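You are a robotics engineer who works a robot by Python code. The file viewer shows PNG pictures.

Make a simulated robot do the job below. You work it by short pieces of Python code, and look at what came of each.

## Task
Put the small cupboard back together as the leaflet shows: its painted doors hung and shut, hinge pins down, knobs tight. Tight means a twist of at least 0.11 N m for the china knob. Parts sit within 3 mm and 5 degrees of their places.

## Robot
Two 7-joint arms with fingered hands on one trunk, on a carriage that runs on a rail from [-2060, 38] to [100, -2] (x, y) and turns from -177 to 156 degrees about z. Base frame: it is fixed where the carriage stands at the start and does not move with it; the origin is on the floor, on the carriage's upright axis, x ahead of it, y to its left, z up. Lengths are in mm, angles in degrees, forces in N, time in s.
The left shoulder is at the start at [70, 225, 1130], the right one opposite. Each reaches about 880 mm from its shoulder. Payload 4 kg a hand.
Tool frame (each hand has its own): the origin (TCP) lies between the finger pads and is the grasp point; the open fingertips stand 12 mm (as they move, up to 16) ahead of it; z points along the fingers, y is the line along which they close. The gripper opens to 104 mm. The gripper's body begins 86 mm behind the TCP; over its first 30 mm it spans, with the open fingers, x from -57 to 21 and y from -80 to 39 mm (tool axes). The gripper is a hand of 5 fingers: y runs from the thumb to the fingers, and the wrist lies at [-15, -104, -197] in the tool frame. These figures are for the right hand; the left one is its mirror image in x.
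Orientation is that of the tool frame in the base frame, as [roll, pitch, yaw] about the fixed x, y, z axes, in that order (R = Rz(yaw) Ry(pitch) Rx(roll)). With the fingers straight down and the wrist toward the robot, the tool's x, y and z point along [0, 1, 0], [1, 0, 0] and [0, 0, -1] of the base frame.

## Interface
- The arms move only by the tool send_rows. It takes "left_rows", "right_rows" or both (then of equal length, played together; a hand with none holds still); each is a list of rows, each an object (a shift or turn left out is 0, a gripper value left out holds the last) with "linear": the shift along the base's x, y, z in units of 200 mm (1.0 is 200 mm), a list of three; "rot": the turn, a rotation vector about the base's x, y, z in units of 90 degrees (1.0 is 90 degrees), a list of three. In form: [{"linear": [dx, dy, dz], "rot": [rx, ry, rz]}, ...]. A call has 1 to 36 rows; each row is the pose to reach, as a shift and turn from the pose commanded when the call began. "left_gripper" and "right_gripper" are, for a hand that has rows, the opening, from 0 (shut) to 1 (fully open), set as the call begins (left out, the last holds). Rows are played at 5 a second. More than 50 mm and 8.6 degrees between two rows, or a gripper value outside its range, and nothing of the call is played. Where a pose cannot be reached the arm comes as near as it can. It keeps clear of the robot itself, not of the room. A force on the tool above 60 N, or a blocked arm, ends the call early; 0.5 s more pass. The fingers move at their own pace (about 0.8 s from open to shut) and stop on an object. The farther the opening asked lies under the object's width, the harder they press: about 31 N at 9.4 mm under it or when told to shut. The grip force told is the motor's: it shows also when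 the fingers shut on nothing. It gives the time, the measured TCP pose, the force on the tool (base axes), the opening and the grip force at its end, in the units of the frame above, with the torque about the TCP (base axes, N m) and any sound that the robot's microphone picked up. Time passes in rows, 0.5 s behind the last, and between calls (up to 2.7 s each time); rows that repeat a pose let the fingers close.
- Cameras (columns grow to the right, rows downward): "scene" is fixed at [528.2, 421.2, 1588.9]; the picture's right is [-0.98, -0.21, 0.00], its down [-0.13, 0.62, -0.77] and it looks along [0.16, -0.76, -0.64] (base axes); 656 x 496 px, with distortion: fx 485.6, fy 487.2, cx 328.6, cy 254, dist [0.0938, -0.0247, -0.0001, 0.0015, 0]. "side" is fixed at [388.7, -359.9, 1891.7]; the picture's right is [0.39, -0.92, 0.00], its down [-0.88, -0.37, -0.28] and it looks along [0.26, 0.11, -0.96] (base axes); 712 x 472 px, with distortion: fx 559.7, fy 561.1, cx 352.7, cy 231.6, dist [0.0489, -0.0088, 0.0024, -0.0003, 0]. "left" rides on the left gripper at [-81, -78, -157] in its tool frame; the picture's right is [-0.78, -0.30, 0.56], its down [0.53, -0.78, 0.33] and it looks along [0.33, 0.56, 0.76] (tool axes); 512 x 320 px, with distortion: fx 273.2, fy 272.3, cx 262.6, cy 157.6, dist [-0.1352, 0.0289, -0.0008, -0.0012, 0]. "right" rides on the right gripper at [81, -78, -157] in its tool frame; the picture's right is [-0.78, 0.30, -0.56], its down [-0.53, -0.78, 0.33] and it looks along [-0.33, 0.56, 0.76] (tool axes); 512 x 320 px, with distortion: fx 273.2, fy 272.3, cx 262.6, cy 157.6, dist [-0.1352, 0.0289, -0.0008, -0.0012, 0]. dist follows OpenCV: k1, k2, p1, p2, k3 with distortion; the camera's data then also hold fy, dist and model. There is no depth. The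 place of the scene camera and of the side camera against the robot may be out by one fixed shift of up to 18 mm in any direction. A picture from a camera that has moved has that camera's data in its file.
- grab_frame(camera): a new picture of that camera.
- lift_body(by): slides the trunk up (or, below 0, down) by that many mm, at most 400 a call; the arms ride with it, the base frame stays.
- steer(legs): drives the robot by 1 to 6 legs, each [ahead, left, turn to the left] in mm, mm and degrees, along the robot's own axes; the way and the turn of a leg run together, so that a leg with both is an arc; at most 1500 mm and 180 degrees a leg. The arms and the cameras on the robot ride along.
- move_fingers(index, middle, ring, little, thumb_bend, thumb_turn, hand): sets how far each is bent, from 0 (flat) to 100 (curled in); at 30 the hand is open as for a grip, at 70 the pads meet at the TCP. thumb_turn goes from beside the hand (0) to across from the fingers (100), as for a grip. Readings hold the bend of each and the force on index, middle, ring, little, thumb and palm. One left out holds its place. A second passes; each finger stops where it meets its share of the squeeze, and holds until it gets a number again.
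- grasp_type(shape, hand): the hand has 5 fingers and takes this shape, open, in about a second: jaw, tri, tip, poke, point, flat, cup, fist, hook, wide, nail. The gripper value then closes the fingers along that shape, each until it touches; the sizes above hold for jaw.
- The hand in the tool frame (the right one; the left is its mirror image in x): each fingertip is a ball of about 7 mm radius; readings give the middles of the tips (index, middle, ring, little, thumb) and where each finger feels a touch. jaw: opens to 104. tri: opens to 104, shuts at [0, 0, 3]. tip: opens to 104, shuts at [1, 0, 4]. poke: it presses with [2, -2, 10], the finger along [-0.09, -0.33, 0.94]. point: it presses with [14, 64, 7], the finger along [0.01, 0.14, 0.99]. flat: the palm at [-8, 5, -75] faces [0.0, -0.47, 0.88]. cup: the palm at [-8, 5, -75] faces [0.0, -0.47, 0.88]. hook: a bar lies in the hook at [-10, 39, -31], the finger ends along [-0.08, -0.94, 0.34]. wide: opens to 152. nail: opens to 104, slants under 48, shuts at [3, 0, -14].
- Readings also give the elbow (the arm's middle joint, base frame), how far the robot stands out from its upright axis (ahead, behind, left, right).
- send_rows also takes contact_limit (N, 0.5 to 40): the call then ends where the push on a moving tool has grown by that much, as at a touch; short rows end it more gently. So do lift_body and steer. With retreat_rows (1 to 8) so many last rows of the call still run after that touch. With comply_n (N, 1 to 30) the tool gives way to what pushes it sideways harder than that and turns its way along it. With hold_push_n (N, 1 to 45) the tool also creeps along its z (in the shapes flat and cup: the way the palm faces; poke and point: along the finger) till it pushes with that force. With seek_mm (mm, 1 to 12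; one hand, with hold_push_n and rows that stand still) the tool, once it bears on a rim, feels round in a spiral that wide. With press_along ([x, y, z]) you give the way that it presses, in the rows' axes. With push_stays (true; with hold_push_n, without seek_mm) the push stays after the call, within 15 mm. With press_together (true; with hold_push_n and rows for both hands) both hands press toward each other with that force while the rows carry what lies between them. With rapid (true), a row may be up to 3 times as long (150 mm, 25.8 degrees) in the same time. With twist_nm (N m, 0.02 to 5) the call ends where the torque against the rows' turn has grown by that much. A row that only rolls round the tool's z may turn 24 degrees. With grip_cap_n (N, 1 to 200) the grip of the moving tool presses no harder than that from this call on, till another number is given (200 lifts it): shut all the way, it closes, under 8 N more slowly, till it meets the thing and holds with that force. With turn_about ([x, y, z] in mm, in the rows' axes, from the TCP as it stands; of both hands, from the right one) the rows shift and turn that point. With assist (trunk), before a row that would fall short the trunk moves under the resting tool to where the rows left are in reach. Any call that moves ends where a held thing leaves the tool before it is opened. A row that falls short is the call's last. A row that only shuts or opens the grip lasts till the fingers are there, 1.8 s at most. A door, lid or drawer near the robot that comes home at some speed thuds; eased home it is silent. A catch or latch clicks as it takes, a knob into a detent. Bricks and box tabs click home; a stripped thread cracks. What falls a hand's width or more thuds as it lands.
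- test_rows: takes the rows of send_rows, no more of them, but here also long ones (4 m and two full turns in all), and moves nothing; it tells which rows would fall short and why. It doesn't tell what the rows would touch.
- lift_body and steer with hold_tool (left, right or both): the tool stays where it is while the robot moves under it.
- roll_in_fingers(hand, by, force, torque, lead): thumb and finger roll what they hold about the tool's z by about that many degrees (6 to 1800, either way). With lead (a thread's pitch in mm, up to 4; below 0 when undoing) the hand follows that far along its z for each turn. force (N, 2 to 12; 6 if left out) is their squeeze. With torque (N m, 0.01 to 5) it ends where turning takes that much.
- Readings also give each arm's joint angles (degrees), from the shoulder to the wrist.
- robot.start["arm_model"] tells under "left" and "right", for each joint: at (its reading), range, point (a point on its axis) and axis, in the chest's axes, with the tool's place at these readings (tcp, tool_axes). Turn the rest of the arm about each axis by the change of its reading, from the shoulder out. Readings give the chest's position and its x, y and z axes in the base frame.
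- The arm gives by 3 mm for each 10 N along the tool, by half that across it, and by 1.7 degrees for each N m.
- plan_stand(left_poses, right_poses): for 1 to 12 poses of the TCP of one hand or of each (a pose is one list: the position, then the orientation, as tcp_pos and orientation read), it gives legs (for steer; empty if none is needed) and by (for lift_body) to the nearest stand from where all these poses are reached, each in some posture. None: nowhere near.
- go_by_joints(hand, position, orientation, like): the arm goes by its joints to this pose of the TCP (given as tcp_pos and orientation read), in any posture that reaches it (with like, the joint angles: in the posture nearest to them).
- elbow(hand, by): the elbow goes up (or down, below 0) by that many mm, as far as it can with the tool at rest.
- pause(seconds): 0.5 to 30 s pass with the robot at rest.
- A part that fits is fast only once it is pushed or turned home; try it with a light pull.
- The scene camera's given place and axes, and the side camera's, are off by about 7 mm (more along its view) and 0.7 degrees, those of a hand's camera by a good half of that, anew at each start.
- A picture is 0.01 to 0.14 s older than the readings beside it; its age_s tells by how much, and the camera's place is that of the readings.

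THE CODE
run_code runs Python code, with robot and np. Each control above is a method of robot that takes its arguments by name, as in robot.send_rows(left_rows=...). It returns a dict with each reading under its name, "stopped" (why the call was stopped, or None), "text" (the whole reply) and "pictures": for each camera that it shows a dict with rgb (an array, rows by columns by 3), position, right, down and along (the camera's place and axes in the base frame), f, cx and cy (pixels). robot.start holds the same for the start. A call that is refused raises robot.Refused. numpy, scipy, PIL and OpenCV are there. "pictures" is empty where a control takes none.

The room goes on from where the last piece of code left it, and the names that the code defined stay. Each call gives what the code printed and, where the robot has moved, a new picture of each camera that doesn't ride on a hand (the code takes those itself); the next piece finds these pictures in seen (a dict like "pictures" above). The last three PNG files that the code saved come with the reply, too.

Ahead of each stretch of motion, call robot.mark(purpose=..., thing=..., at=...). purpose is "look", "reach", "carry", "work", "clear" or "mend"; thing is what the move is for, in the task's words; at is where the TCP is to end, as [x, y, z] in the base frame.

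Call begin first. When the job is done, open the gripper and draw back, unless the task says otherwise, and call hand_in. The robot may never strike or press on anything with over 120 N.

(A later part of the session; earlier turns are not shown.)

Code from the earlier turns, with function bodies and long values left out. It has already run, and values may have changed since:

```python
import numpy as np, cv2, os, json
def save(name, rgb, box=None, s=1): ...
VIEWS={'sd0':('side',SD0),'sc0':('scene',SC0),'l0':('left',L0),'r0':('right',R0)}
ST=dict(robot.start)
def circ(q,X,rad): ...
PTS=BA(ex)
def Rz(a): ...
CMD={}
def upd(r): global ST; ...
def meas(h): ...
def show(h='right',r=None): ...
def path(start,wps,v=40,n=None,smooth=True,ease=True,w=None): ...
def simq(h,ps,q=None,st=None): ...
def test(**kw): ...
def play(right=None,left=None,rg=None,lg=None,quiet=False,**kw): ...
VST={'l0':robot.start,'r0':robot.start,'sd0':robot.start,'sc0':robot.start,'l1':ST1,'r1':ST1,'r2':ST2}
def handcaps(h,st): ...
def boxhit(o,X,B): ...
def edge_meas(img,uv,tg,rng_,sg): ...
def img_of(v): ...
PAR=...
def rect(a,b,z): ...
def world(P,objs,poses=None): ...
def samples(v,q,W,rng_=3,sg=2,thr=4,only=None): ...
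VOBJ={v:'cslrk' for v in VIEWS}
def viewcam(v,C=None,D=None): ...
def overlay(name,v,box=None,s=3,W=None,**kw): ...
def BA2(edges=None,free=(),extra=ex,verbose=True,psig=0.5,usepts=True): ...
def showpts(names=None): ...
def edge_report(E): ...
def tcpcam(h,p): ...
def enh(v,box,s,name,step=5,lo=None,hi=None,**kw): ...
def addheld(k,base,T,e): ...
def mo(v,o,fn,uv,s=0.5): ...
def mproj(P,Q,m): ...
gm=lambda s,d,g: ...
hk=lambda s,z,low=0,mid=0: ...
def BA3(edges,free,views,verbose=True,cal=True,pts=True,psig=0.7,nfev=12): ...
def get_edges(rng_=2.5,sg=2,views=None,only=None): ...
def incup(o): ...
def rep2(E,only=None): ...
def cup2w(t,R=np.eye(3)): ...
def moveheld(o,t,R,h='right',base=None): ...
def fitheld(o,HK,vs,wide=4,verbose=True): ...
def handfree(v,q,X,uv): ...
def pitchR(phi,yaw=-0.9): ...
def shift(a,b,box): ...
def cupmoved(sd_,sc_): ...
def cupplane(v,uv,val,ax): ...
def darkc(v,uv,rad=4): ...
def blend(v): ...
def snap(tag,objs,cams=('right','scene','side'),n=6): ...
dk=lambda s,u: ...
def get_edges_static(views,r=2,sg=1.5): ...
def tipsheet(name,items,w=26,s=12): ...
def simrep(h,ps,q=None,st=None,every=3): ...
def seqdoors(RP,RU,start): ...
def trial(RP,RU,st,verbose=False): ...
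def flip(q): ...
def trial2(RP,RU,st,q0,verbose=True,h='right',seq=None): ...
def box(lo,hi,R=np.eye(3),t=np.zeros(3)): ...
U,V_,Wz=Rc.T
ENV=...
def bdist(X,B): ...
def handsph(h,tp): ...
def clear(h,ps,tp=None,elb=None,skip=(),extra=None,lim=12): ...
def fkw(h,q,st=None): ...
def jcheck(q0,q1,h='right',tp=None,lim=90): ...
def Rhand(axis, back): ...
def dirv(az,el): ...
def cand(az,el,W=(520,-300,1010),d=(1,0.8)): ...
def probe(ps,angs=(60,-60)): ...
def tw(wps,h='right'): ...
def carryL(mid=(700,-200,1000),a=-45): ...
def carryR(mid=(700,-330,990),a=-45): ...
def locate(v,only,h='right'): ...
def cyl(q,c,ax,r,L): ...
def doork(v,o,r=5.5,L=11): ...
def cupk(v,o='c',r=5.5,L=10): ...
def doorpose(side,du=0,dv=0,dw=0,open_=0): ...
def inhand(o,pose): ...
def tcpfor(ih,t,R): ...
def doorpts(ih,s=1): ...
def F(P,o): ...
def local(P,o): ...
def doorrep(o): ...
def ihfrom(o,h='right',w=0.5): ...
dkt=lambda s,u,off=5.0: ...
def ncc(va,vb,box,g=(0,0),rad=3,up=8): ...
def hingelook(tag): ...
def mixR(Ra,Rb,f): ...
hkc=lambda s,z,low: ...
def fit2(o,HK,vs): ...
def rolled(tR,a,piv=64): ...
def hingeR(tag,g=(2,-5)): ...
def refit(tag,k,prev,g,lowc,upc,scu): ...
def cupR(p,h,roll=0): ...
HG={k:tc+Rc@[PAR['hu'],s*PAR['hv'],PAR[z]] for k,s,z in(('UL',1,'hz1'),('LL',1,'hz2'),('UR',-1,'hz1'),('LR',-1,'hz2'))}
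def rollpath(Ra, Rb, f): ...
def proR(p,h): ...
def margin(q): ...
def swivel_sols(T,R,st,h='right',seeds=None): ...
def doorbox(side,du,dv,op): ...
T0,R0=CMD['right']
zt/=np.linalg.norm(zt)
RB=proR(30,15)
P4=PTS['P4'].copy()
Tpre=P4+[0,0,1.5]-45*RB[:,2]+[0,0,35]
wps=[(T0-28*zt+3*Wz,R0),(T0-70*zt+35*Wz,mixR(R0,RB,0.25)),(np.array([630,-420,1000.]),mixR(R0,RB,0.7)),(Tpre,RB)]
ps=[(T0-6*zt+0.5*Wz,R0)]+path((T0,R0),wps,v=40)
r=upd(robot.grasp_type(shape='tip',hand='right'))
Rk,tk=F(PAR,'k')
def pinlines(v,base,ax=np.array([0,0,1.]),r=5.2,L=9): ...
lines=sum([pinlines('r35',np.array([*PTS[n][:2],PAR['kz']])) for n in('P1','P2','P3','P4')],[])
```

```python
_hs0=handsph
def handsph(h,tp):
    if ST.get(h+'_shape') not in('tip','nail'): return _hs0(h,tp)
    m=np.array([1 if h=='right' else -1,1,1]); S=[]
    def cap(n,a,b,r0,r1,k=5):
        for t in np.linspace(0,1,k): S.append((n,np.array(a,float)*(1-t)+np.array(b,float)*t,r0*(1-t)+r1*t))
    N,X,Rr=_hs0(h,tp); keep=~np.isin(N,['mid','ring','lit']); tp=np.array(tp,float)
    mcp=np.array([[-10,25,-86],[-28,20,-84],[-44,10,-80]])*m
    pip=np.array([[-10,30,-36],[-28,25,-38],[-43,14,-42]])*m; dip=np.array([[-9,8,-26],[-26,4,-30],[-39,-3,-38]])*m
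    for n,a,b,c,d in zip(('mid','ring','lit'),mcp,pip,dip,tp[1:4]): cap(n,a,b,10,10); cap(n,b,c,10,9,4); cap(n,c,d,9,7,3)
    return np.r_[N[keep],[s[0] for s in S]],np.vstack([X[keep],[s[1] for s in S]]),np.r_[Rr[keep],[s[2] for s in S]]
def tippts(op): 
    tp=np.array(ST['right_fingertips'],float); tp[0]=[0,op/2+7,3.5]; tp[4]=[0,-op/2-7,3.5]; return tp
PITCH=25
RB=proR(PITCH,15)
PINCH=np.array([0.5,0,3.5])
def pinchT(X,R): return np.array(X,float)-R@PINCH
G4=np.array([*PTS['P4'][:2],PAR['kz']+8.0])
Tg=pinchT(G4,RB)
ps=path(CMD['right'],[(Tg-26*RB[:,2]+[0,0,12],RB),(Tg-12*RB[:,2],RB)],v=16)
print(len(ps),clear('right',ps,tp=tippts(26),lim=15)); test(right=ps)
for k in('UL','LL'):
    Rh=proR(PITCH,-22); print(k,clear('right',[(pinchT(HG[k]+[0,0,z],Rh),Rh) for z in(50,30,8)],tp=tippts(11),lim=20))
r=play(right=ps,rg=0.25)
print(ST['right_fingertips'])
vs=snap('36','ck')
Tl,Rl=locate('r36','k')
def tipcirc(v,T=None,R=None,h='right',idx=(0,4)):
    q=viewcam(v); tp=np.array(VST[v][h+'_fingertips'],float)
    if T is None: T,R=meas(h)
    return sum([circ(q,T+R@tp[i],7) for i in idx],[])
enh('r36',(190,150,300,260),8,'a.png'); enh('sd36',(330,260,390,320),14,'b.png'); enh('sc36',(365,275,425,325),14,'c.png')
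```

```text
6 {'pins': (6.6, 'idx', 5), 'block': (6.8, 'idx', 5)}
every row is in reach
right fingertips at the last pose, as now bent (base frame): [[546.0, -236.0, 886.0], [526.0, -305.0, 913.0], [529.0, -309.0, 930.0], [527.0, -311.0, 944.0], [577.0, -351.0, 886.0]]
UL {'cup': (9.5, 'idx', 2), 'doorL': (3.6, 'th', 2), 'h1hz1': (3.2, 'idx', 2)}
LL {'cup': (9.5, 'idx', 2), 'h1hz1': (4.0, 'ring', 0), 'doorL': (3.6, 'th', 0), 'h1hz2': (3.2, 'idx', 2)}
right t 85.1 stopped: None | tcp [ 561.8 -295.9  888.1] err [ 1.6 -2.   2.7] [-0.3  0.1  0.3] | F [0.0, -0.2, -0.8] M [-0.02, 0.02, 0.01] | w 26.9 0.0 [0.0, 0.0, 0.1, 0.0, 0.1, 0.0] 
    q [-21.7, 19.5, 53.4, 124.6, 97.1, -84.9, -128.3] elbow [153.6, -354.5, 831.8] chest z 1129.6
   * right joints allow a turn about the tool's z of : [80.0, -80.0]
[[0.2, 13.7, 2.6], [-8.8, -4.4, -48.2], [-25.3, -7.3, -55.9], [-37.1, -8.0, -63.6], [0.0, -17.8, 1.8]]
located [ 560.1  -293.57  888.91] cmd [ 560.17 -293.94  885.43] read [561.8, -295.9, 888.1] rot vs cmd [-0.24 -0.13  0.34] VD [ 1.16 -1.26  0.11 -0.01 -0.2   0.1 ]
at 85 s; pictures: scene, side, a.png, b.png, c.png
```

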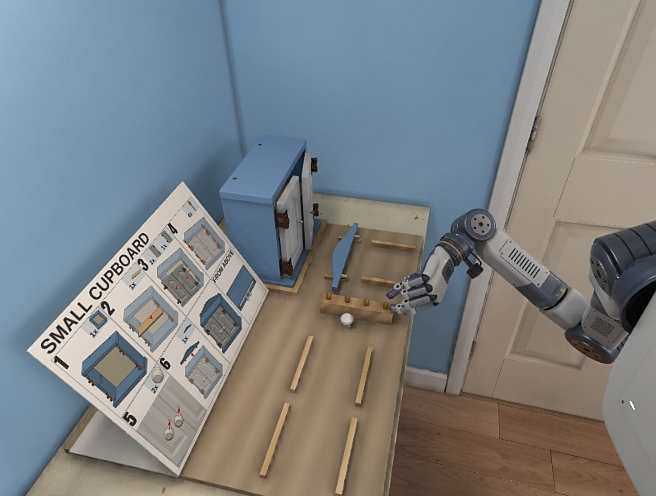

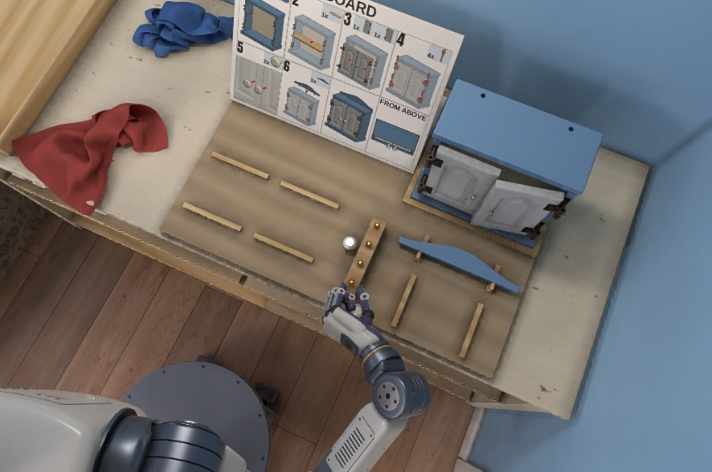

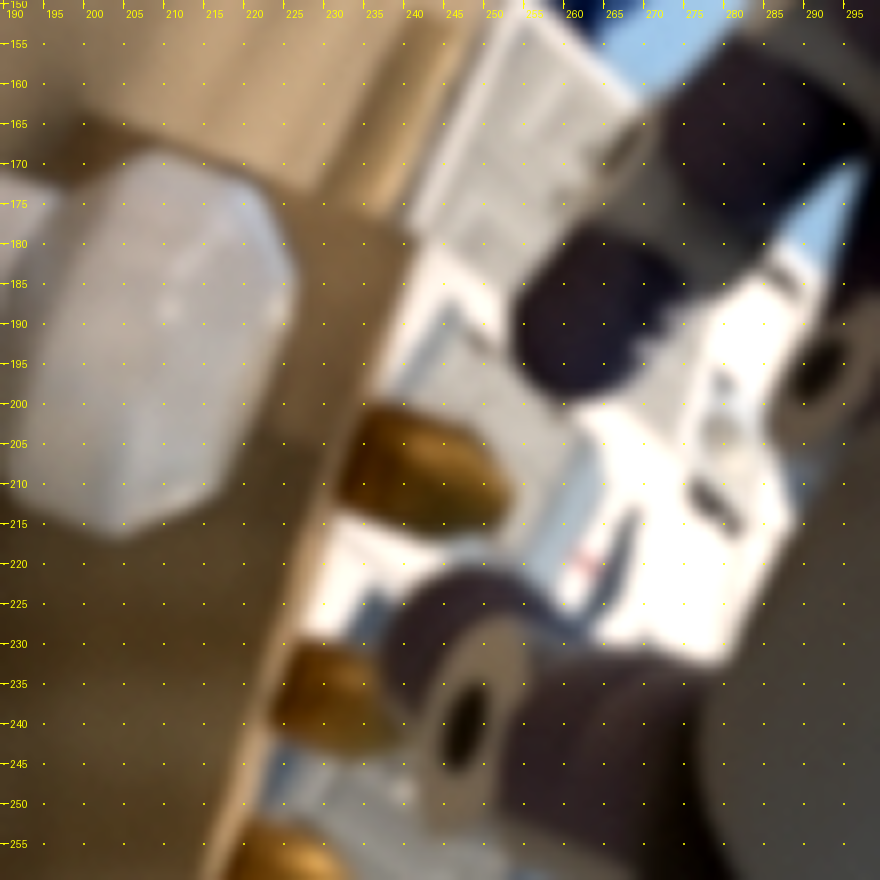

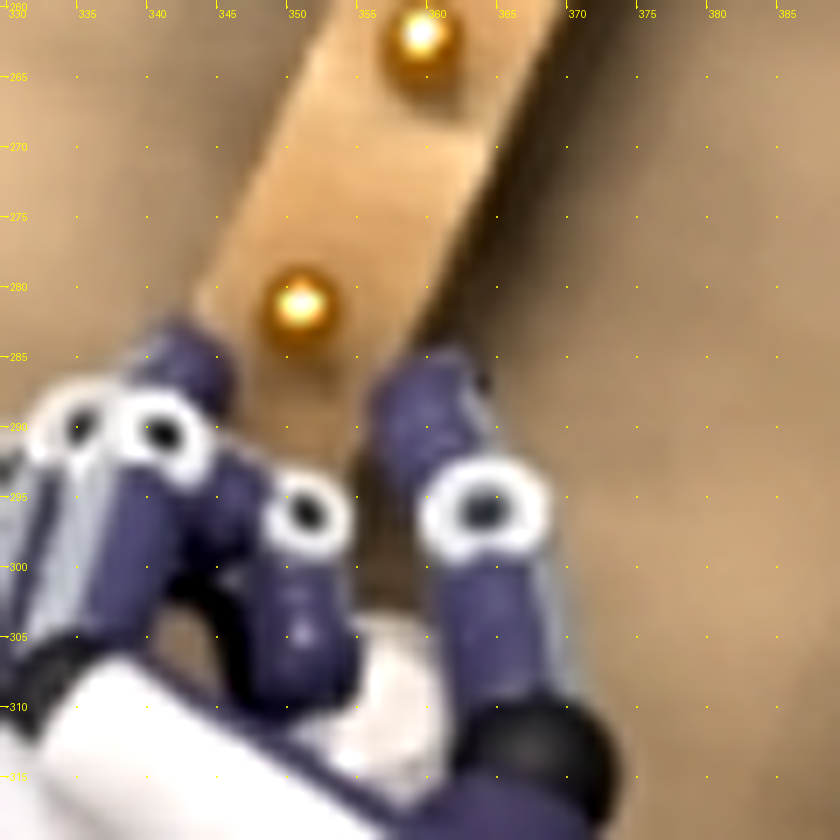

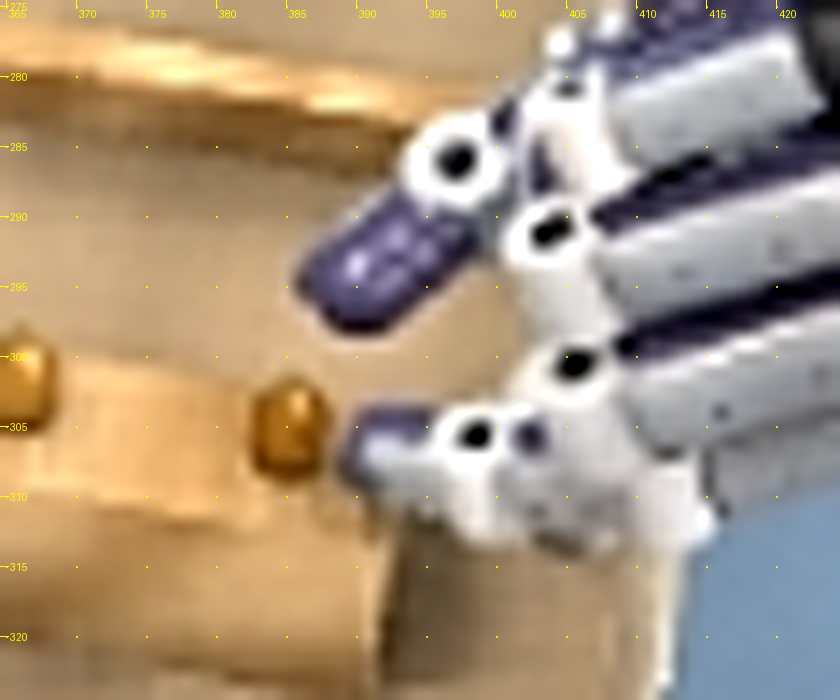

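```python
def tipcirc(v,T=None,R=None,h='right',idx=(0,4),tp=None):
    q=viewcam(v); tp=np.array(ST[h+'_fingertips'] if tp is None else tp,float)
    if T is None: T,R=meas(h)
    return [circ(q,T+R@tp[i],7) for i in idx]
r=upd(robot.pause(seconds=0.5)) if False else None
B4=np.array([*PTS['P4'][:2],PAR['kz']])
enh('r36',(190,150,300,260),8,'a.png',lines=tipcirc('r36',Tl,Rl)+pinlines('r36',B4)); enh('sd36',(330,260,390,320),14,'b.png',lines=tipcirc('sd36',Tl,Rl)+pinlines('sd36',B4)); enh('sc36',(365,275,425,325),14,'c.png',lines=tipcirc('sc36',Tl,Rl)+pinlines('sc36',B4))
print('pin grip point in tool',Rl.T@(G4-Tl))
```

```text
pin grip point in tool [ 3.68287117 -0.41224368 16.93881517]
at 85 s; pictures: a.png, b.png, c.png
```

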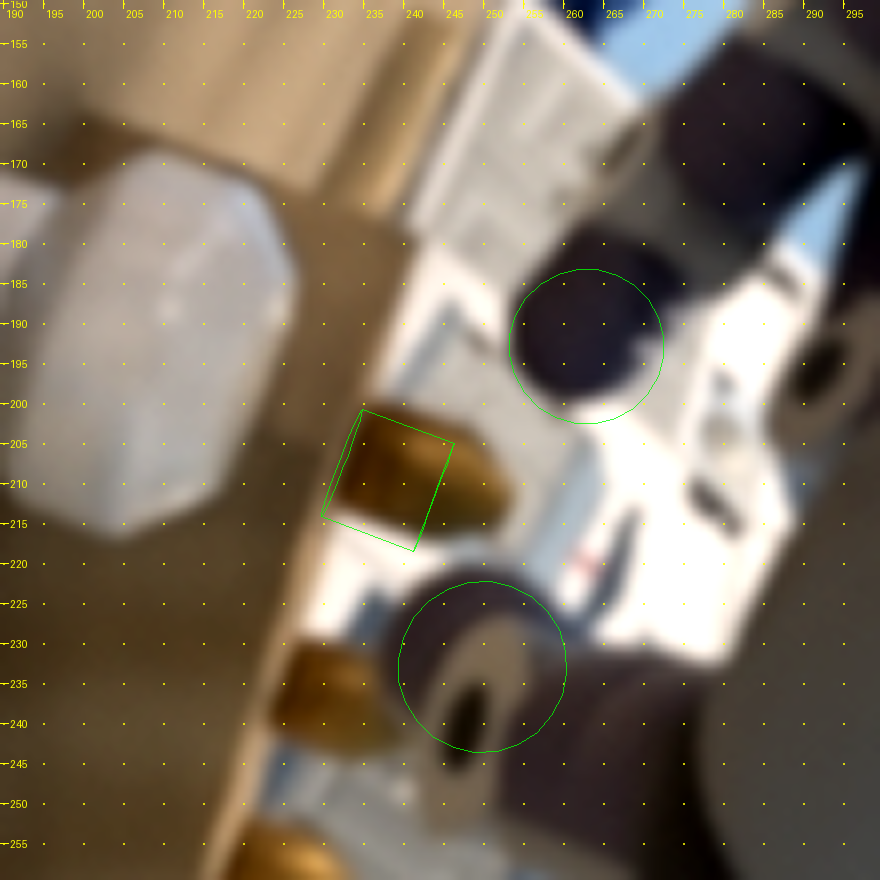

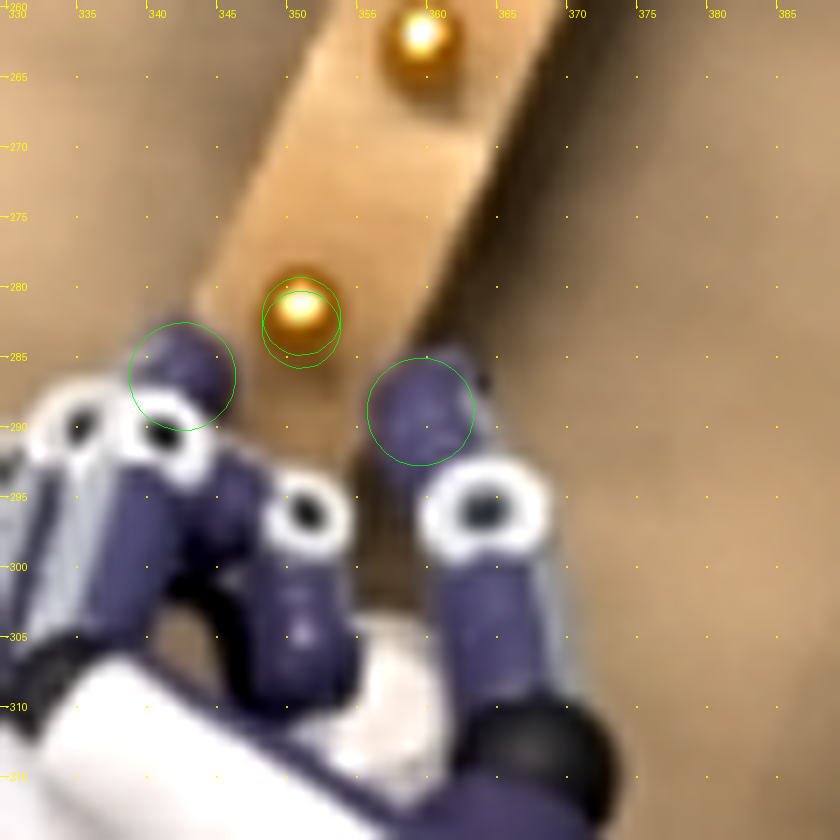

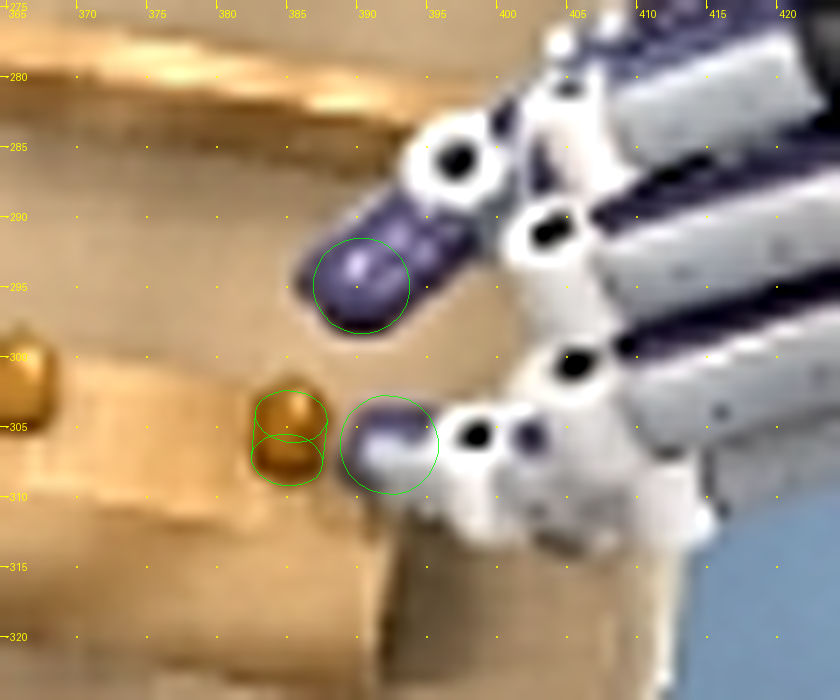

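```python
PINCH=np.array([0.5,-1.0,2.7])
d=G4-(Tl+Rl@PINCH); print(d)
T0,R0=CMD['right']
R1=RB@Rl.T@R0
ps=path((T0,R0),[(T0+d*0.6+[0,0,0.5],R1),(T0+d,R1)],n=4,ease=True)
r=play(right=ps,contact_limit=3)
print(ST['right_fingertips'])
vs=snap('37','ck')
Tl,Rl=locate('r37','k')
enh('r37',(190,150,300,260),8,'a.png',lines=tipcirc('r37',Tl,Rl)+pinlines('r37',B4)); enh('sd37',(330,260,390,320),14,'b.png',lines=tipcirc('sd37',Tl,Rl)+pinlines('sd37',B4)); enh('sc37',(365,275,425,325),14,'c.png',lines=tipcirc('sc37',Tl,Rl)+pinlines('sc37',B4))
print('pin grip point in tool',Rl.T@(G4-Tl))
```

```text
[11.01270691  3.58675586 -8.89243797]
right t 86.3 stopped: None | tcp [ 571.6 -290.6  880. ] err [ 0.4 -0.2  3.5] [-0.7  0.1 -0.1] | F [0.8, 0.1, 0.2] M [-0.02, 0.0, -0.01] | w 23.3 0.1 [0.0, 0.1, 0.0, 0.0, 0.0, 0.1] 
    q [-20.7, 19.2, 51.1, 123.7, 95.1, -83.6, -128.8] elbow [159.7, -353.0, 830.8] chest z 1129.6
   * right joints allow a turn about the tool's z of : [80.0, -90.0]
[[0.2, 19.0, 3.4], [-8.5, -4.3, -46.7], [-25.3, -7.3, -55.9], [-37.2, -7.7, -61.5], [0.5, -20.4, 3.3]]
located [ 572.   -290.71  880.41] cmd [ 571.18 -290.36  876.54] read [571.6, -290.6, 880.0] rot vs cmd [-0.7  -0.2  -0.03] VD [ 0.2   0.21 -0.05  0.04 -0.08  0.21]
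pin grip point in tool [ 1.12865602 -0.03077728  2.2602158 ]
at 86 s; pictures: scene, side, a.png, b.png, c.png
```

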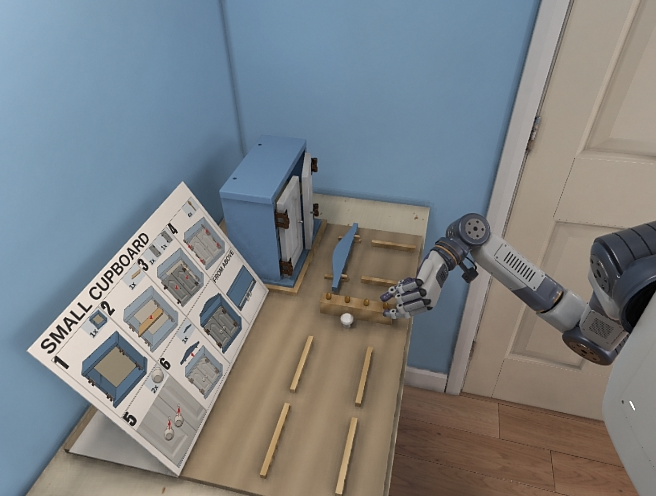

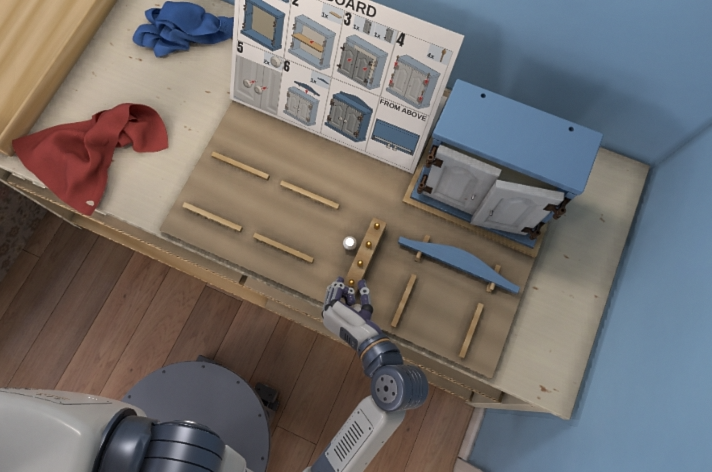

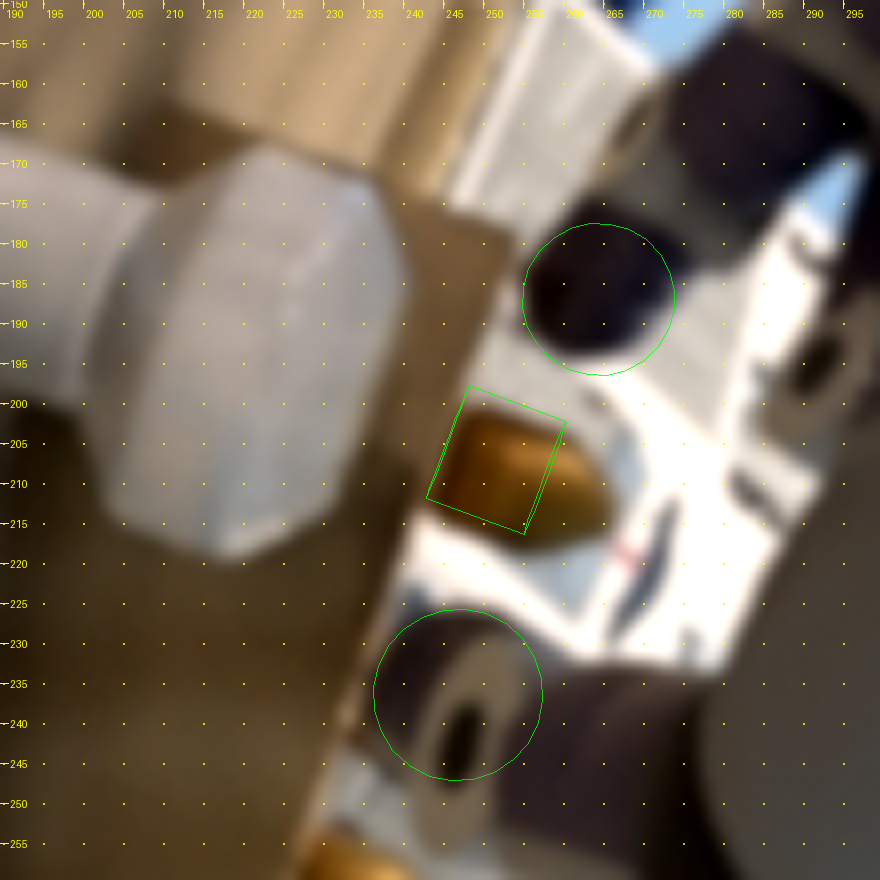

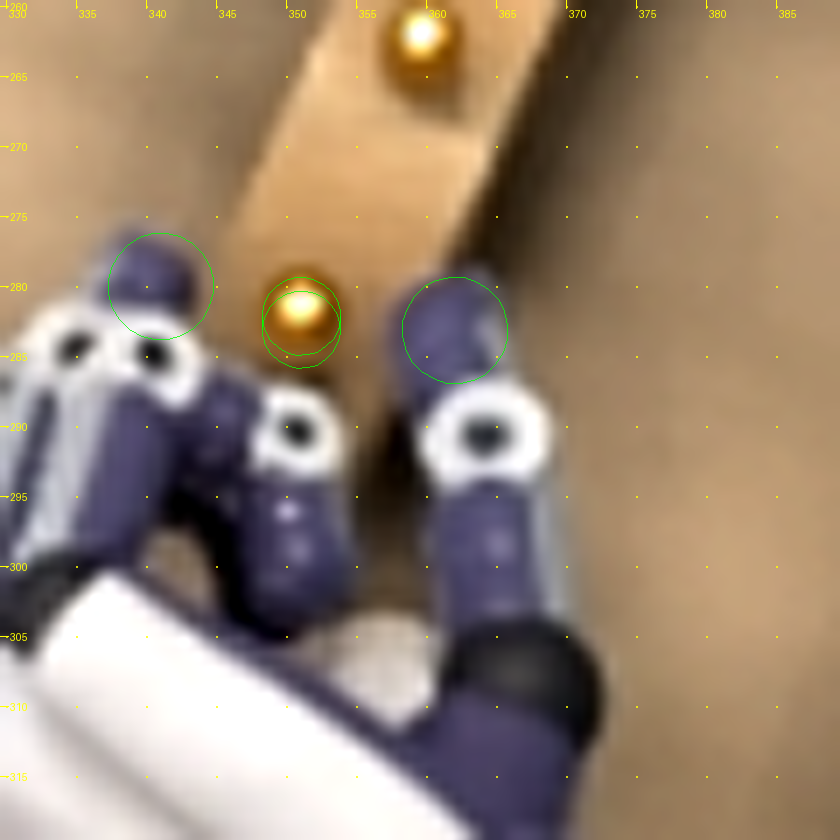

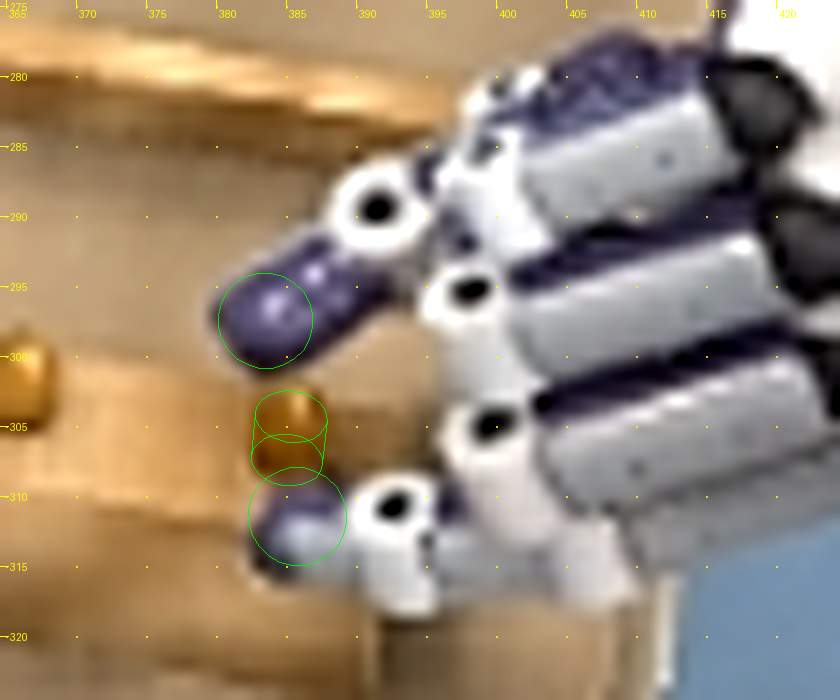

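```python
T0,R0=CMD['right']; hd=R0[:,2]*[1,1,0]; hd/=np.linalg.norm(hd)
T1=T0-0.6*hd
r=play(right=[(T1,R0)]*4,rg=0.0,grip_cap_n=9)
print(ST['right_fingertips'])
vs=snap('38','ck')
Tl,Rl=locate('r38','k')
enh('r38',(190,150,300,260),8,'a.png',lines=tipcirc('r38',Tl,Rl)+pinlines('r38',B4)); enh('sd38',(330,260,390,320),14,'b.png'); enh('sc38',(365,275,425,325),14,'c.png')
```

```text
right t 88.1 stopped: None | tcp [ 571.1 -290.8  879.1] err [ 0.5 -0.3  2.6] [-0.7 -0.  -0.1] | F [0.7, 0.2, 1.4] M [0.0, 0.01, 0.0] | w 5.3 8.9 [9.6, 0.0, 0.0, 0.0, 8.6, 0.0] 
    q [-20.8, 19.2, 51.3, 123.8, 95.2, -83.7, -128.8] elbow [159.7, -353.0, 830.8] chest z 1129.6
   * left_mean force : [0.01, -0.04, -0.26]
   * right_mean force : [0.11, 0.01, 1.15]
   * right_touch : [[2.2, 5.1, 3.9], None, None, None, [-0.4, -6.5, 3.6]]
   * right joints allow a turn about the tool's z of : [80.0, -90.0]
[[2.0, 8.6, 4.6], [-8.5, -3.1, -55.3], [-24.9, -6.6, -62.1], [-35.5, -7.0, -67.5], [0.1, -11.1, 2.5]]
located [ 570.73 -289.67  879.79] cmd [ 570.6  -290.51  876.54] read [571.1, -290.8, 879.1] rot vs cmd [-0.9  -0.47 -0.05] VD [ 0.51  0.13  0.01  0.02 -0.06  0.49]
at 88 s; pictures: scene, side, a.png, b.png, c.png
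```

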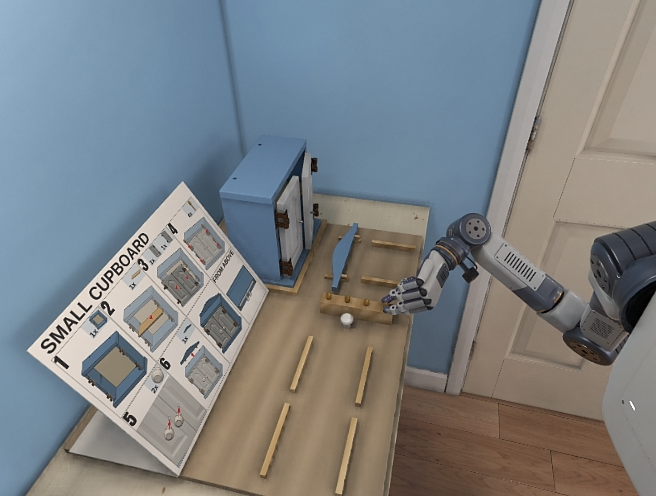

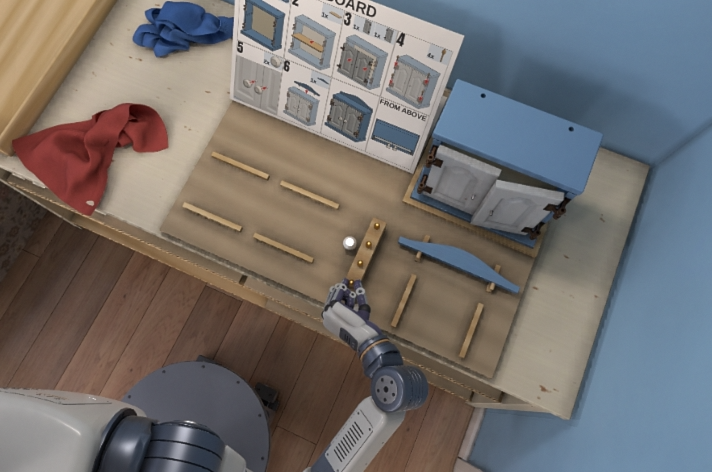

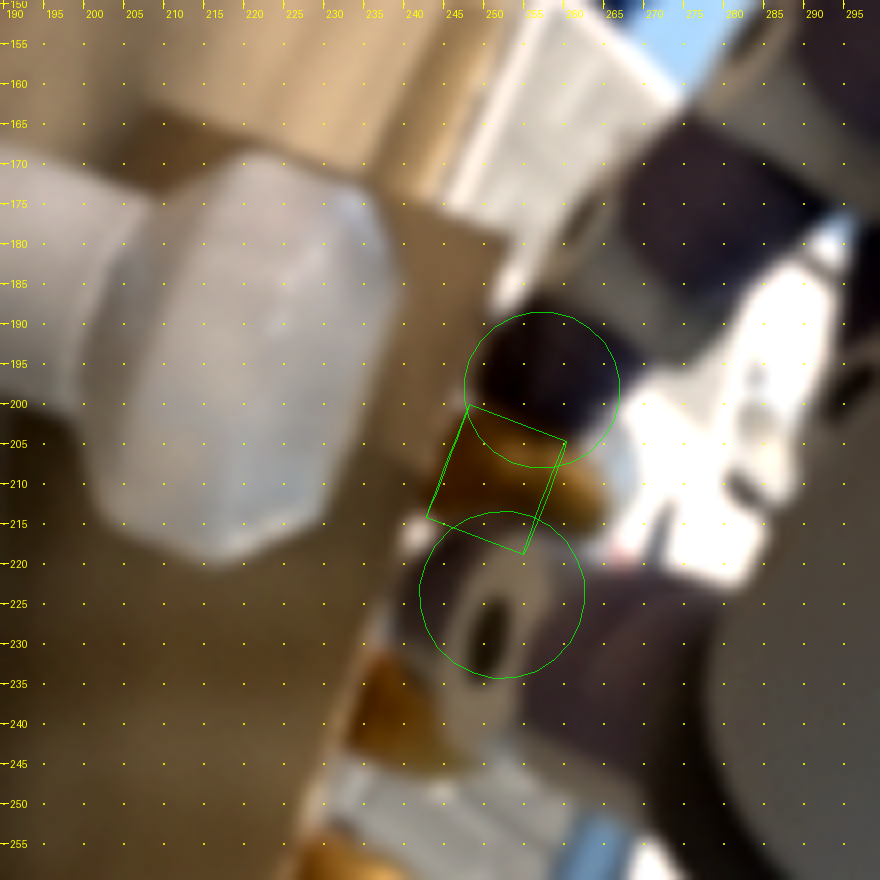

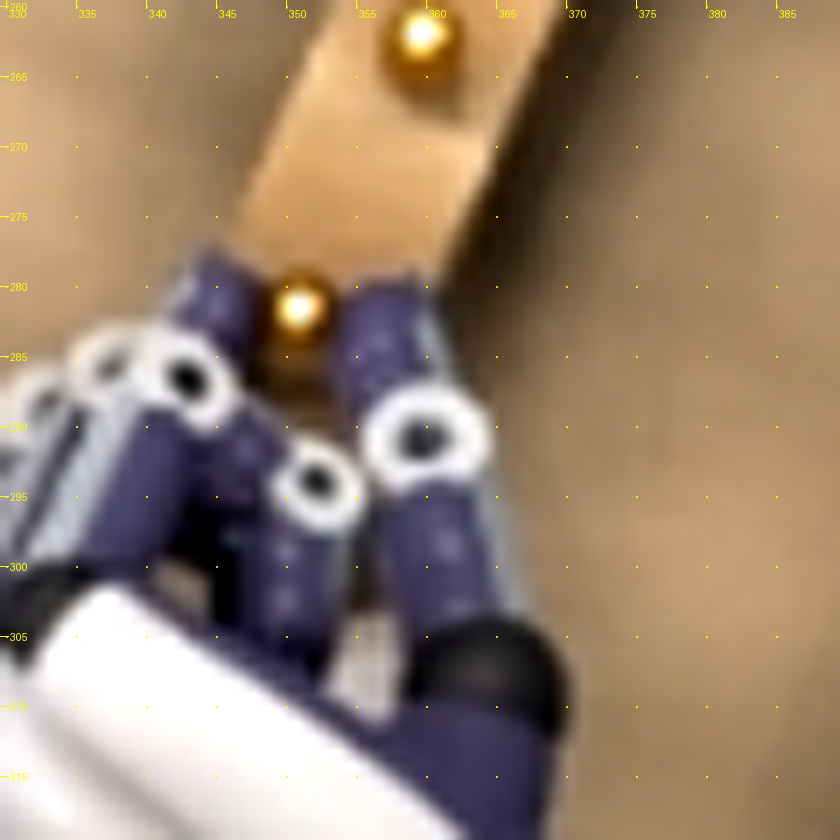

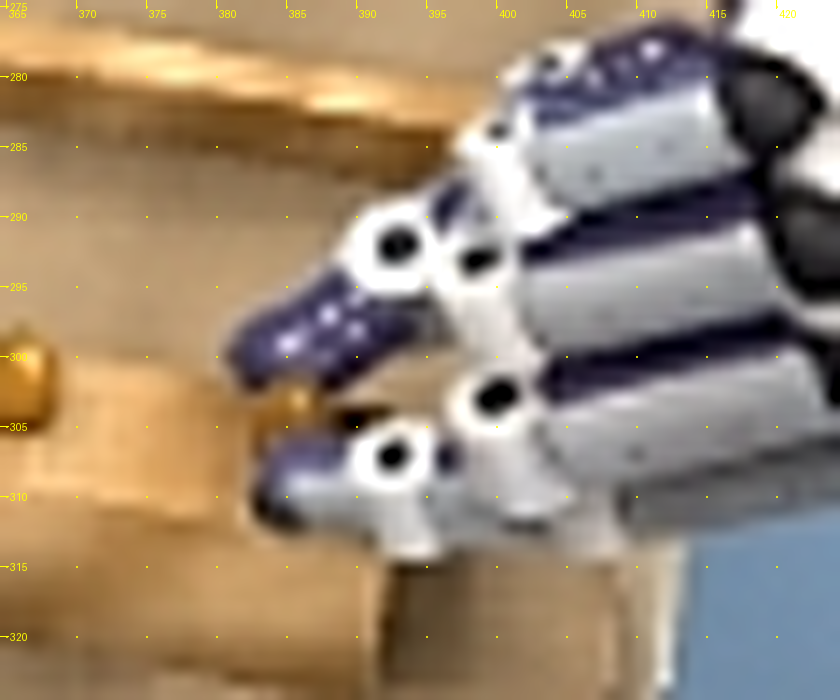

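```python
T0,R0=CMD['right']
PINCH=np.array([0.8,-0.6,3.2])
RH_L=Rz(-37)@R0   # heading -22, same lean as at the pick
Th=pinchT(HG['UL']+[0,0,56],proR(PITCH,-22))-[0,0,1.5]-4*U
up=[(T0+[0,0,z],R0) for z in(3,9,17,26,36,46)]
ps=up+path(up[-1],[(T0+[25,-3,95],Rz(-6)@R0),(Th+[-60,12,-18],Rz(8)@RH_L),(Th,RH_L)],v=40)
pinpts=np.array([PINCH+R0.T@[0,0,-z] for z in(10,25,44)])
print(len(ps),clear('right',ps[6:],extra=pinpts,lim=15)); test(right=ps)
robot.mark(purpose='carry',thing='hinge pin',at=[float(x) for x in pinchT(HG['UL']+[0,0,8],RH_L)])
r=play(right=ps)
print(ST['right_fingertips'])
vs=snap('39','c')
save('a.png',VIEWS['r39'][1]['rgb'],s=2); enh('sd39',(405,125,465,185),14,'b.png'); enh('sc39',(255,165,325,235),12,'c.png')
```

```text
16 {'pins': (6.5, 'held', 0), 'h1hz1': (10.5, 'held', 9), 'doorL': (11.9, 'held', 9)}
every row is in reach
right fingertips at the last pose, as now bent (base frame): [[792.0, -333.0, 1091.0], [741.0, -325.0, 1127.0], [740.0, -329.0, 1145.0], [740.0, -329.0, 1157.0], [783.0, -352.0, 1094.0]]
right t 92.5 stopped: None | tcp [ 783.3 -339.5 1096. ] err [-2.5  0.6  2.2] [-0.4  0.2  0.2] | F [0.2, -1.6, -0.6] M [0.0, -0.01, 0.0] | w 4.5 8.4 [8.9, 0.1, 0.0, 0.1, 8.9, 0.0] 
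    q [19.3, 59.2, 17.1, 111.7, 58.1, -64.7, -65.0] elbow [370.9, -467.5, 975.4] chest z 1130.9
   * right_touch : [[2.2, 5.4, 5.5], None, None, None, [1.8, -7.1, 3.7]]
   * right joints allow a turn about the tool's z of : [100.0, -190.0]
[[2.0, 8.6, 4.6], [-9.3, -1.8, -58.2], [-24.9, -3.4, -66.4], [-36.7, -5.9, -69.9], [0.7, -12.4, 2.8]]
at 92 s; pictures: scene, side, a.png, b.png, c.png
```

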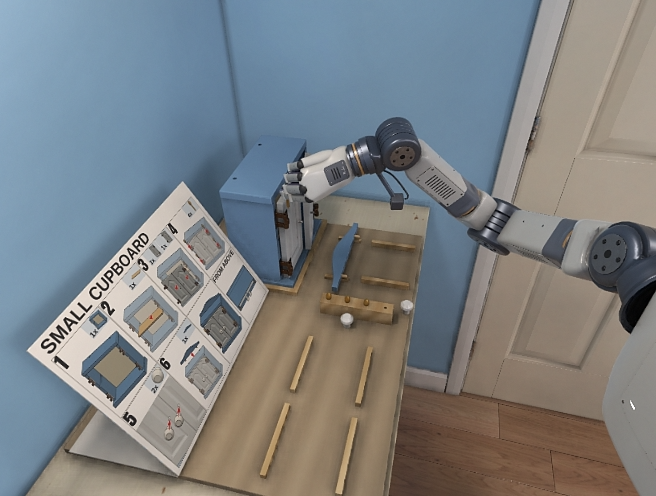

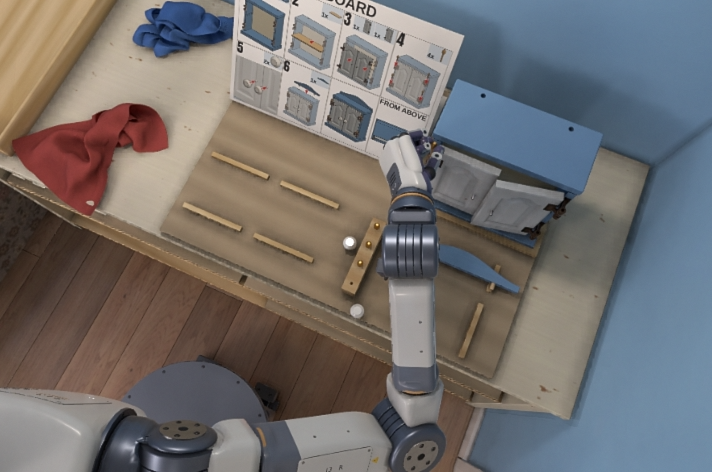

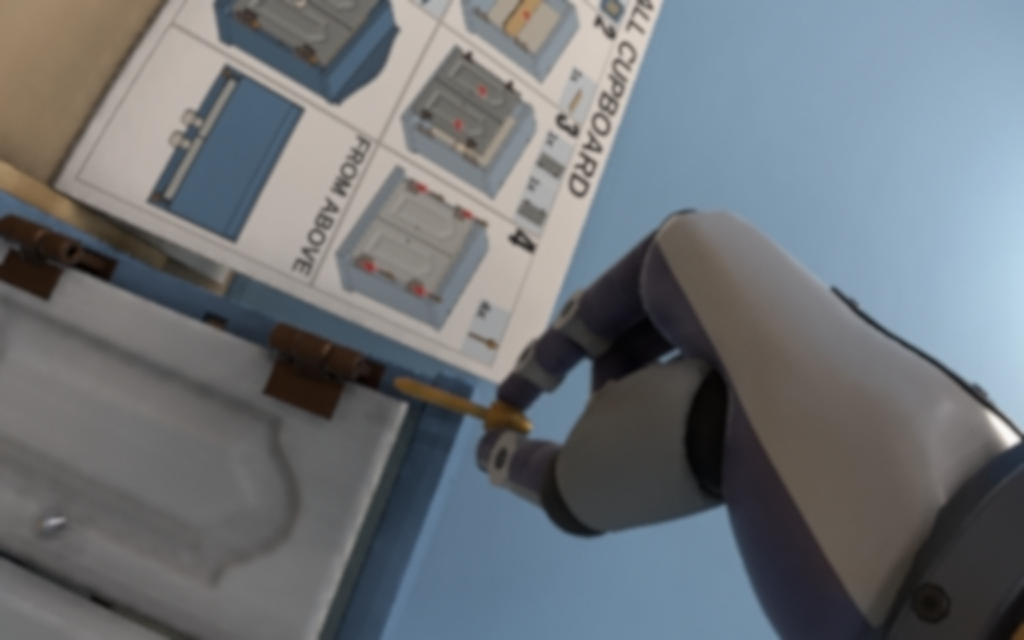

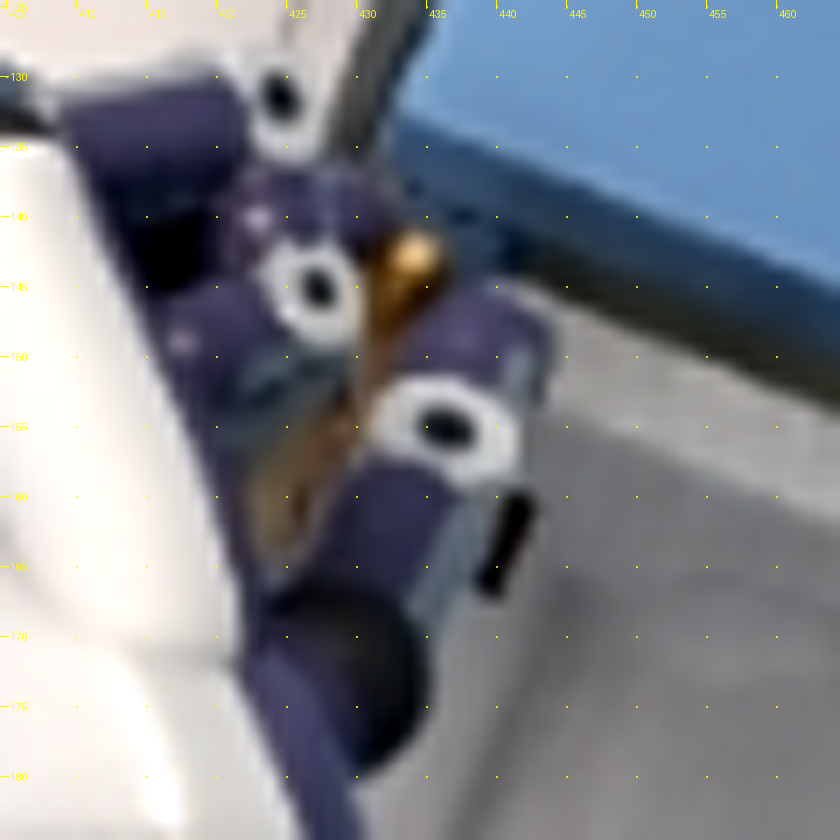

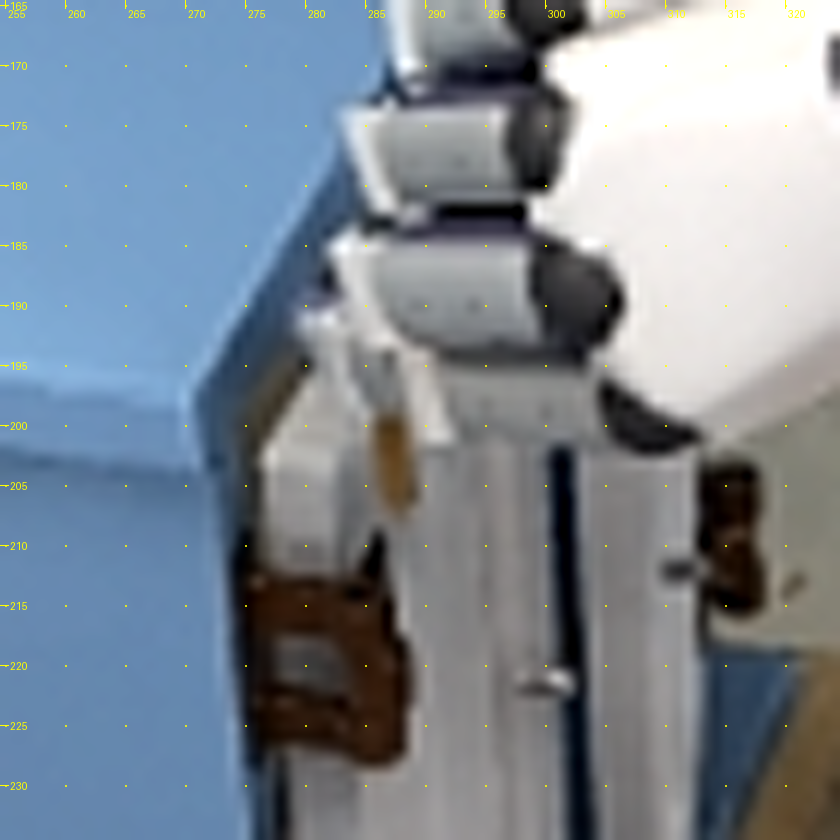

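```python
for it in range(2):
    E=get_edges(3,2,['r39'],only='c'); BA3(E,[],['r39'],cal=False,pts=False,verbose=it==1)
enh('r39',(125,150,275,230),7,'a.png',lines=cupk('r39',r=5.25),lo=10,hi=150)
enh('r39',(185,175,275,225),11,'b.png',lo=10,hi=150)
enh('r39',(0,95,70,160),12,'c.png',lines=cupk('r39',r=5.25),lo=10,hi=150)
```

```text
r39 [ 0.97 -0.21 -1.49 -0.01  0.1  -0.1 ]

pts>0.8px []
at 92 s; pictures: a.png, b.png, c.png
```

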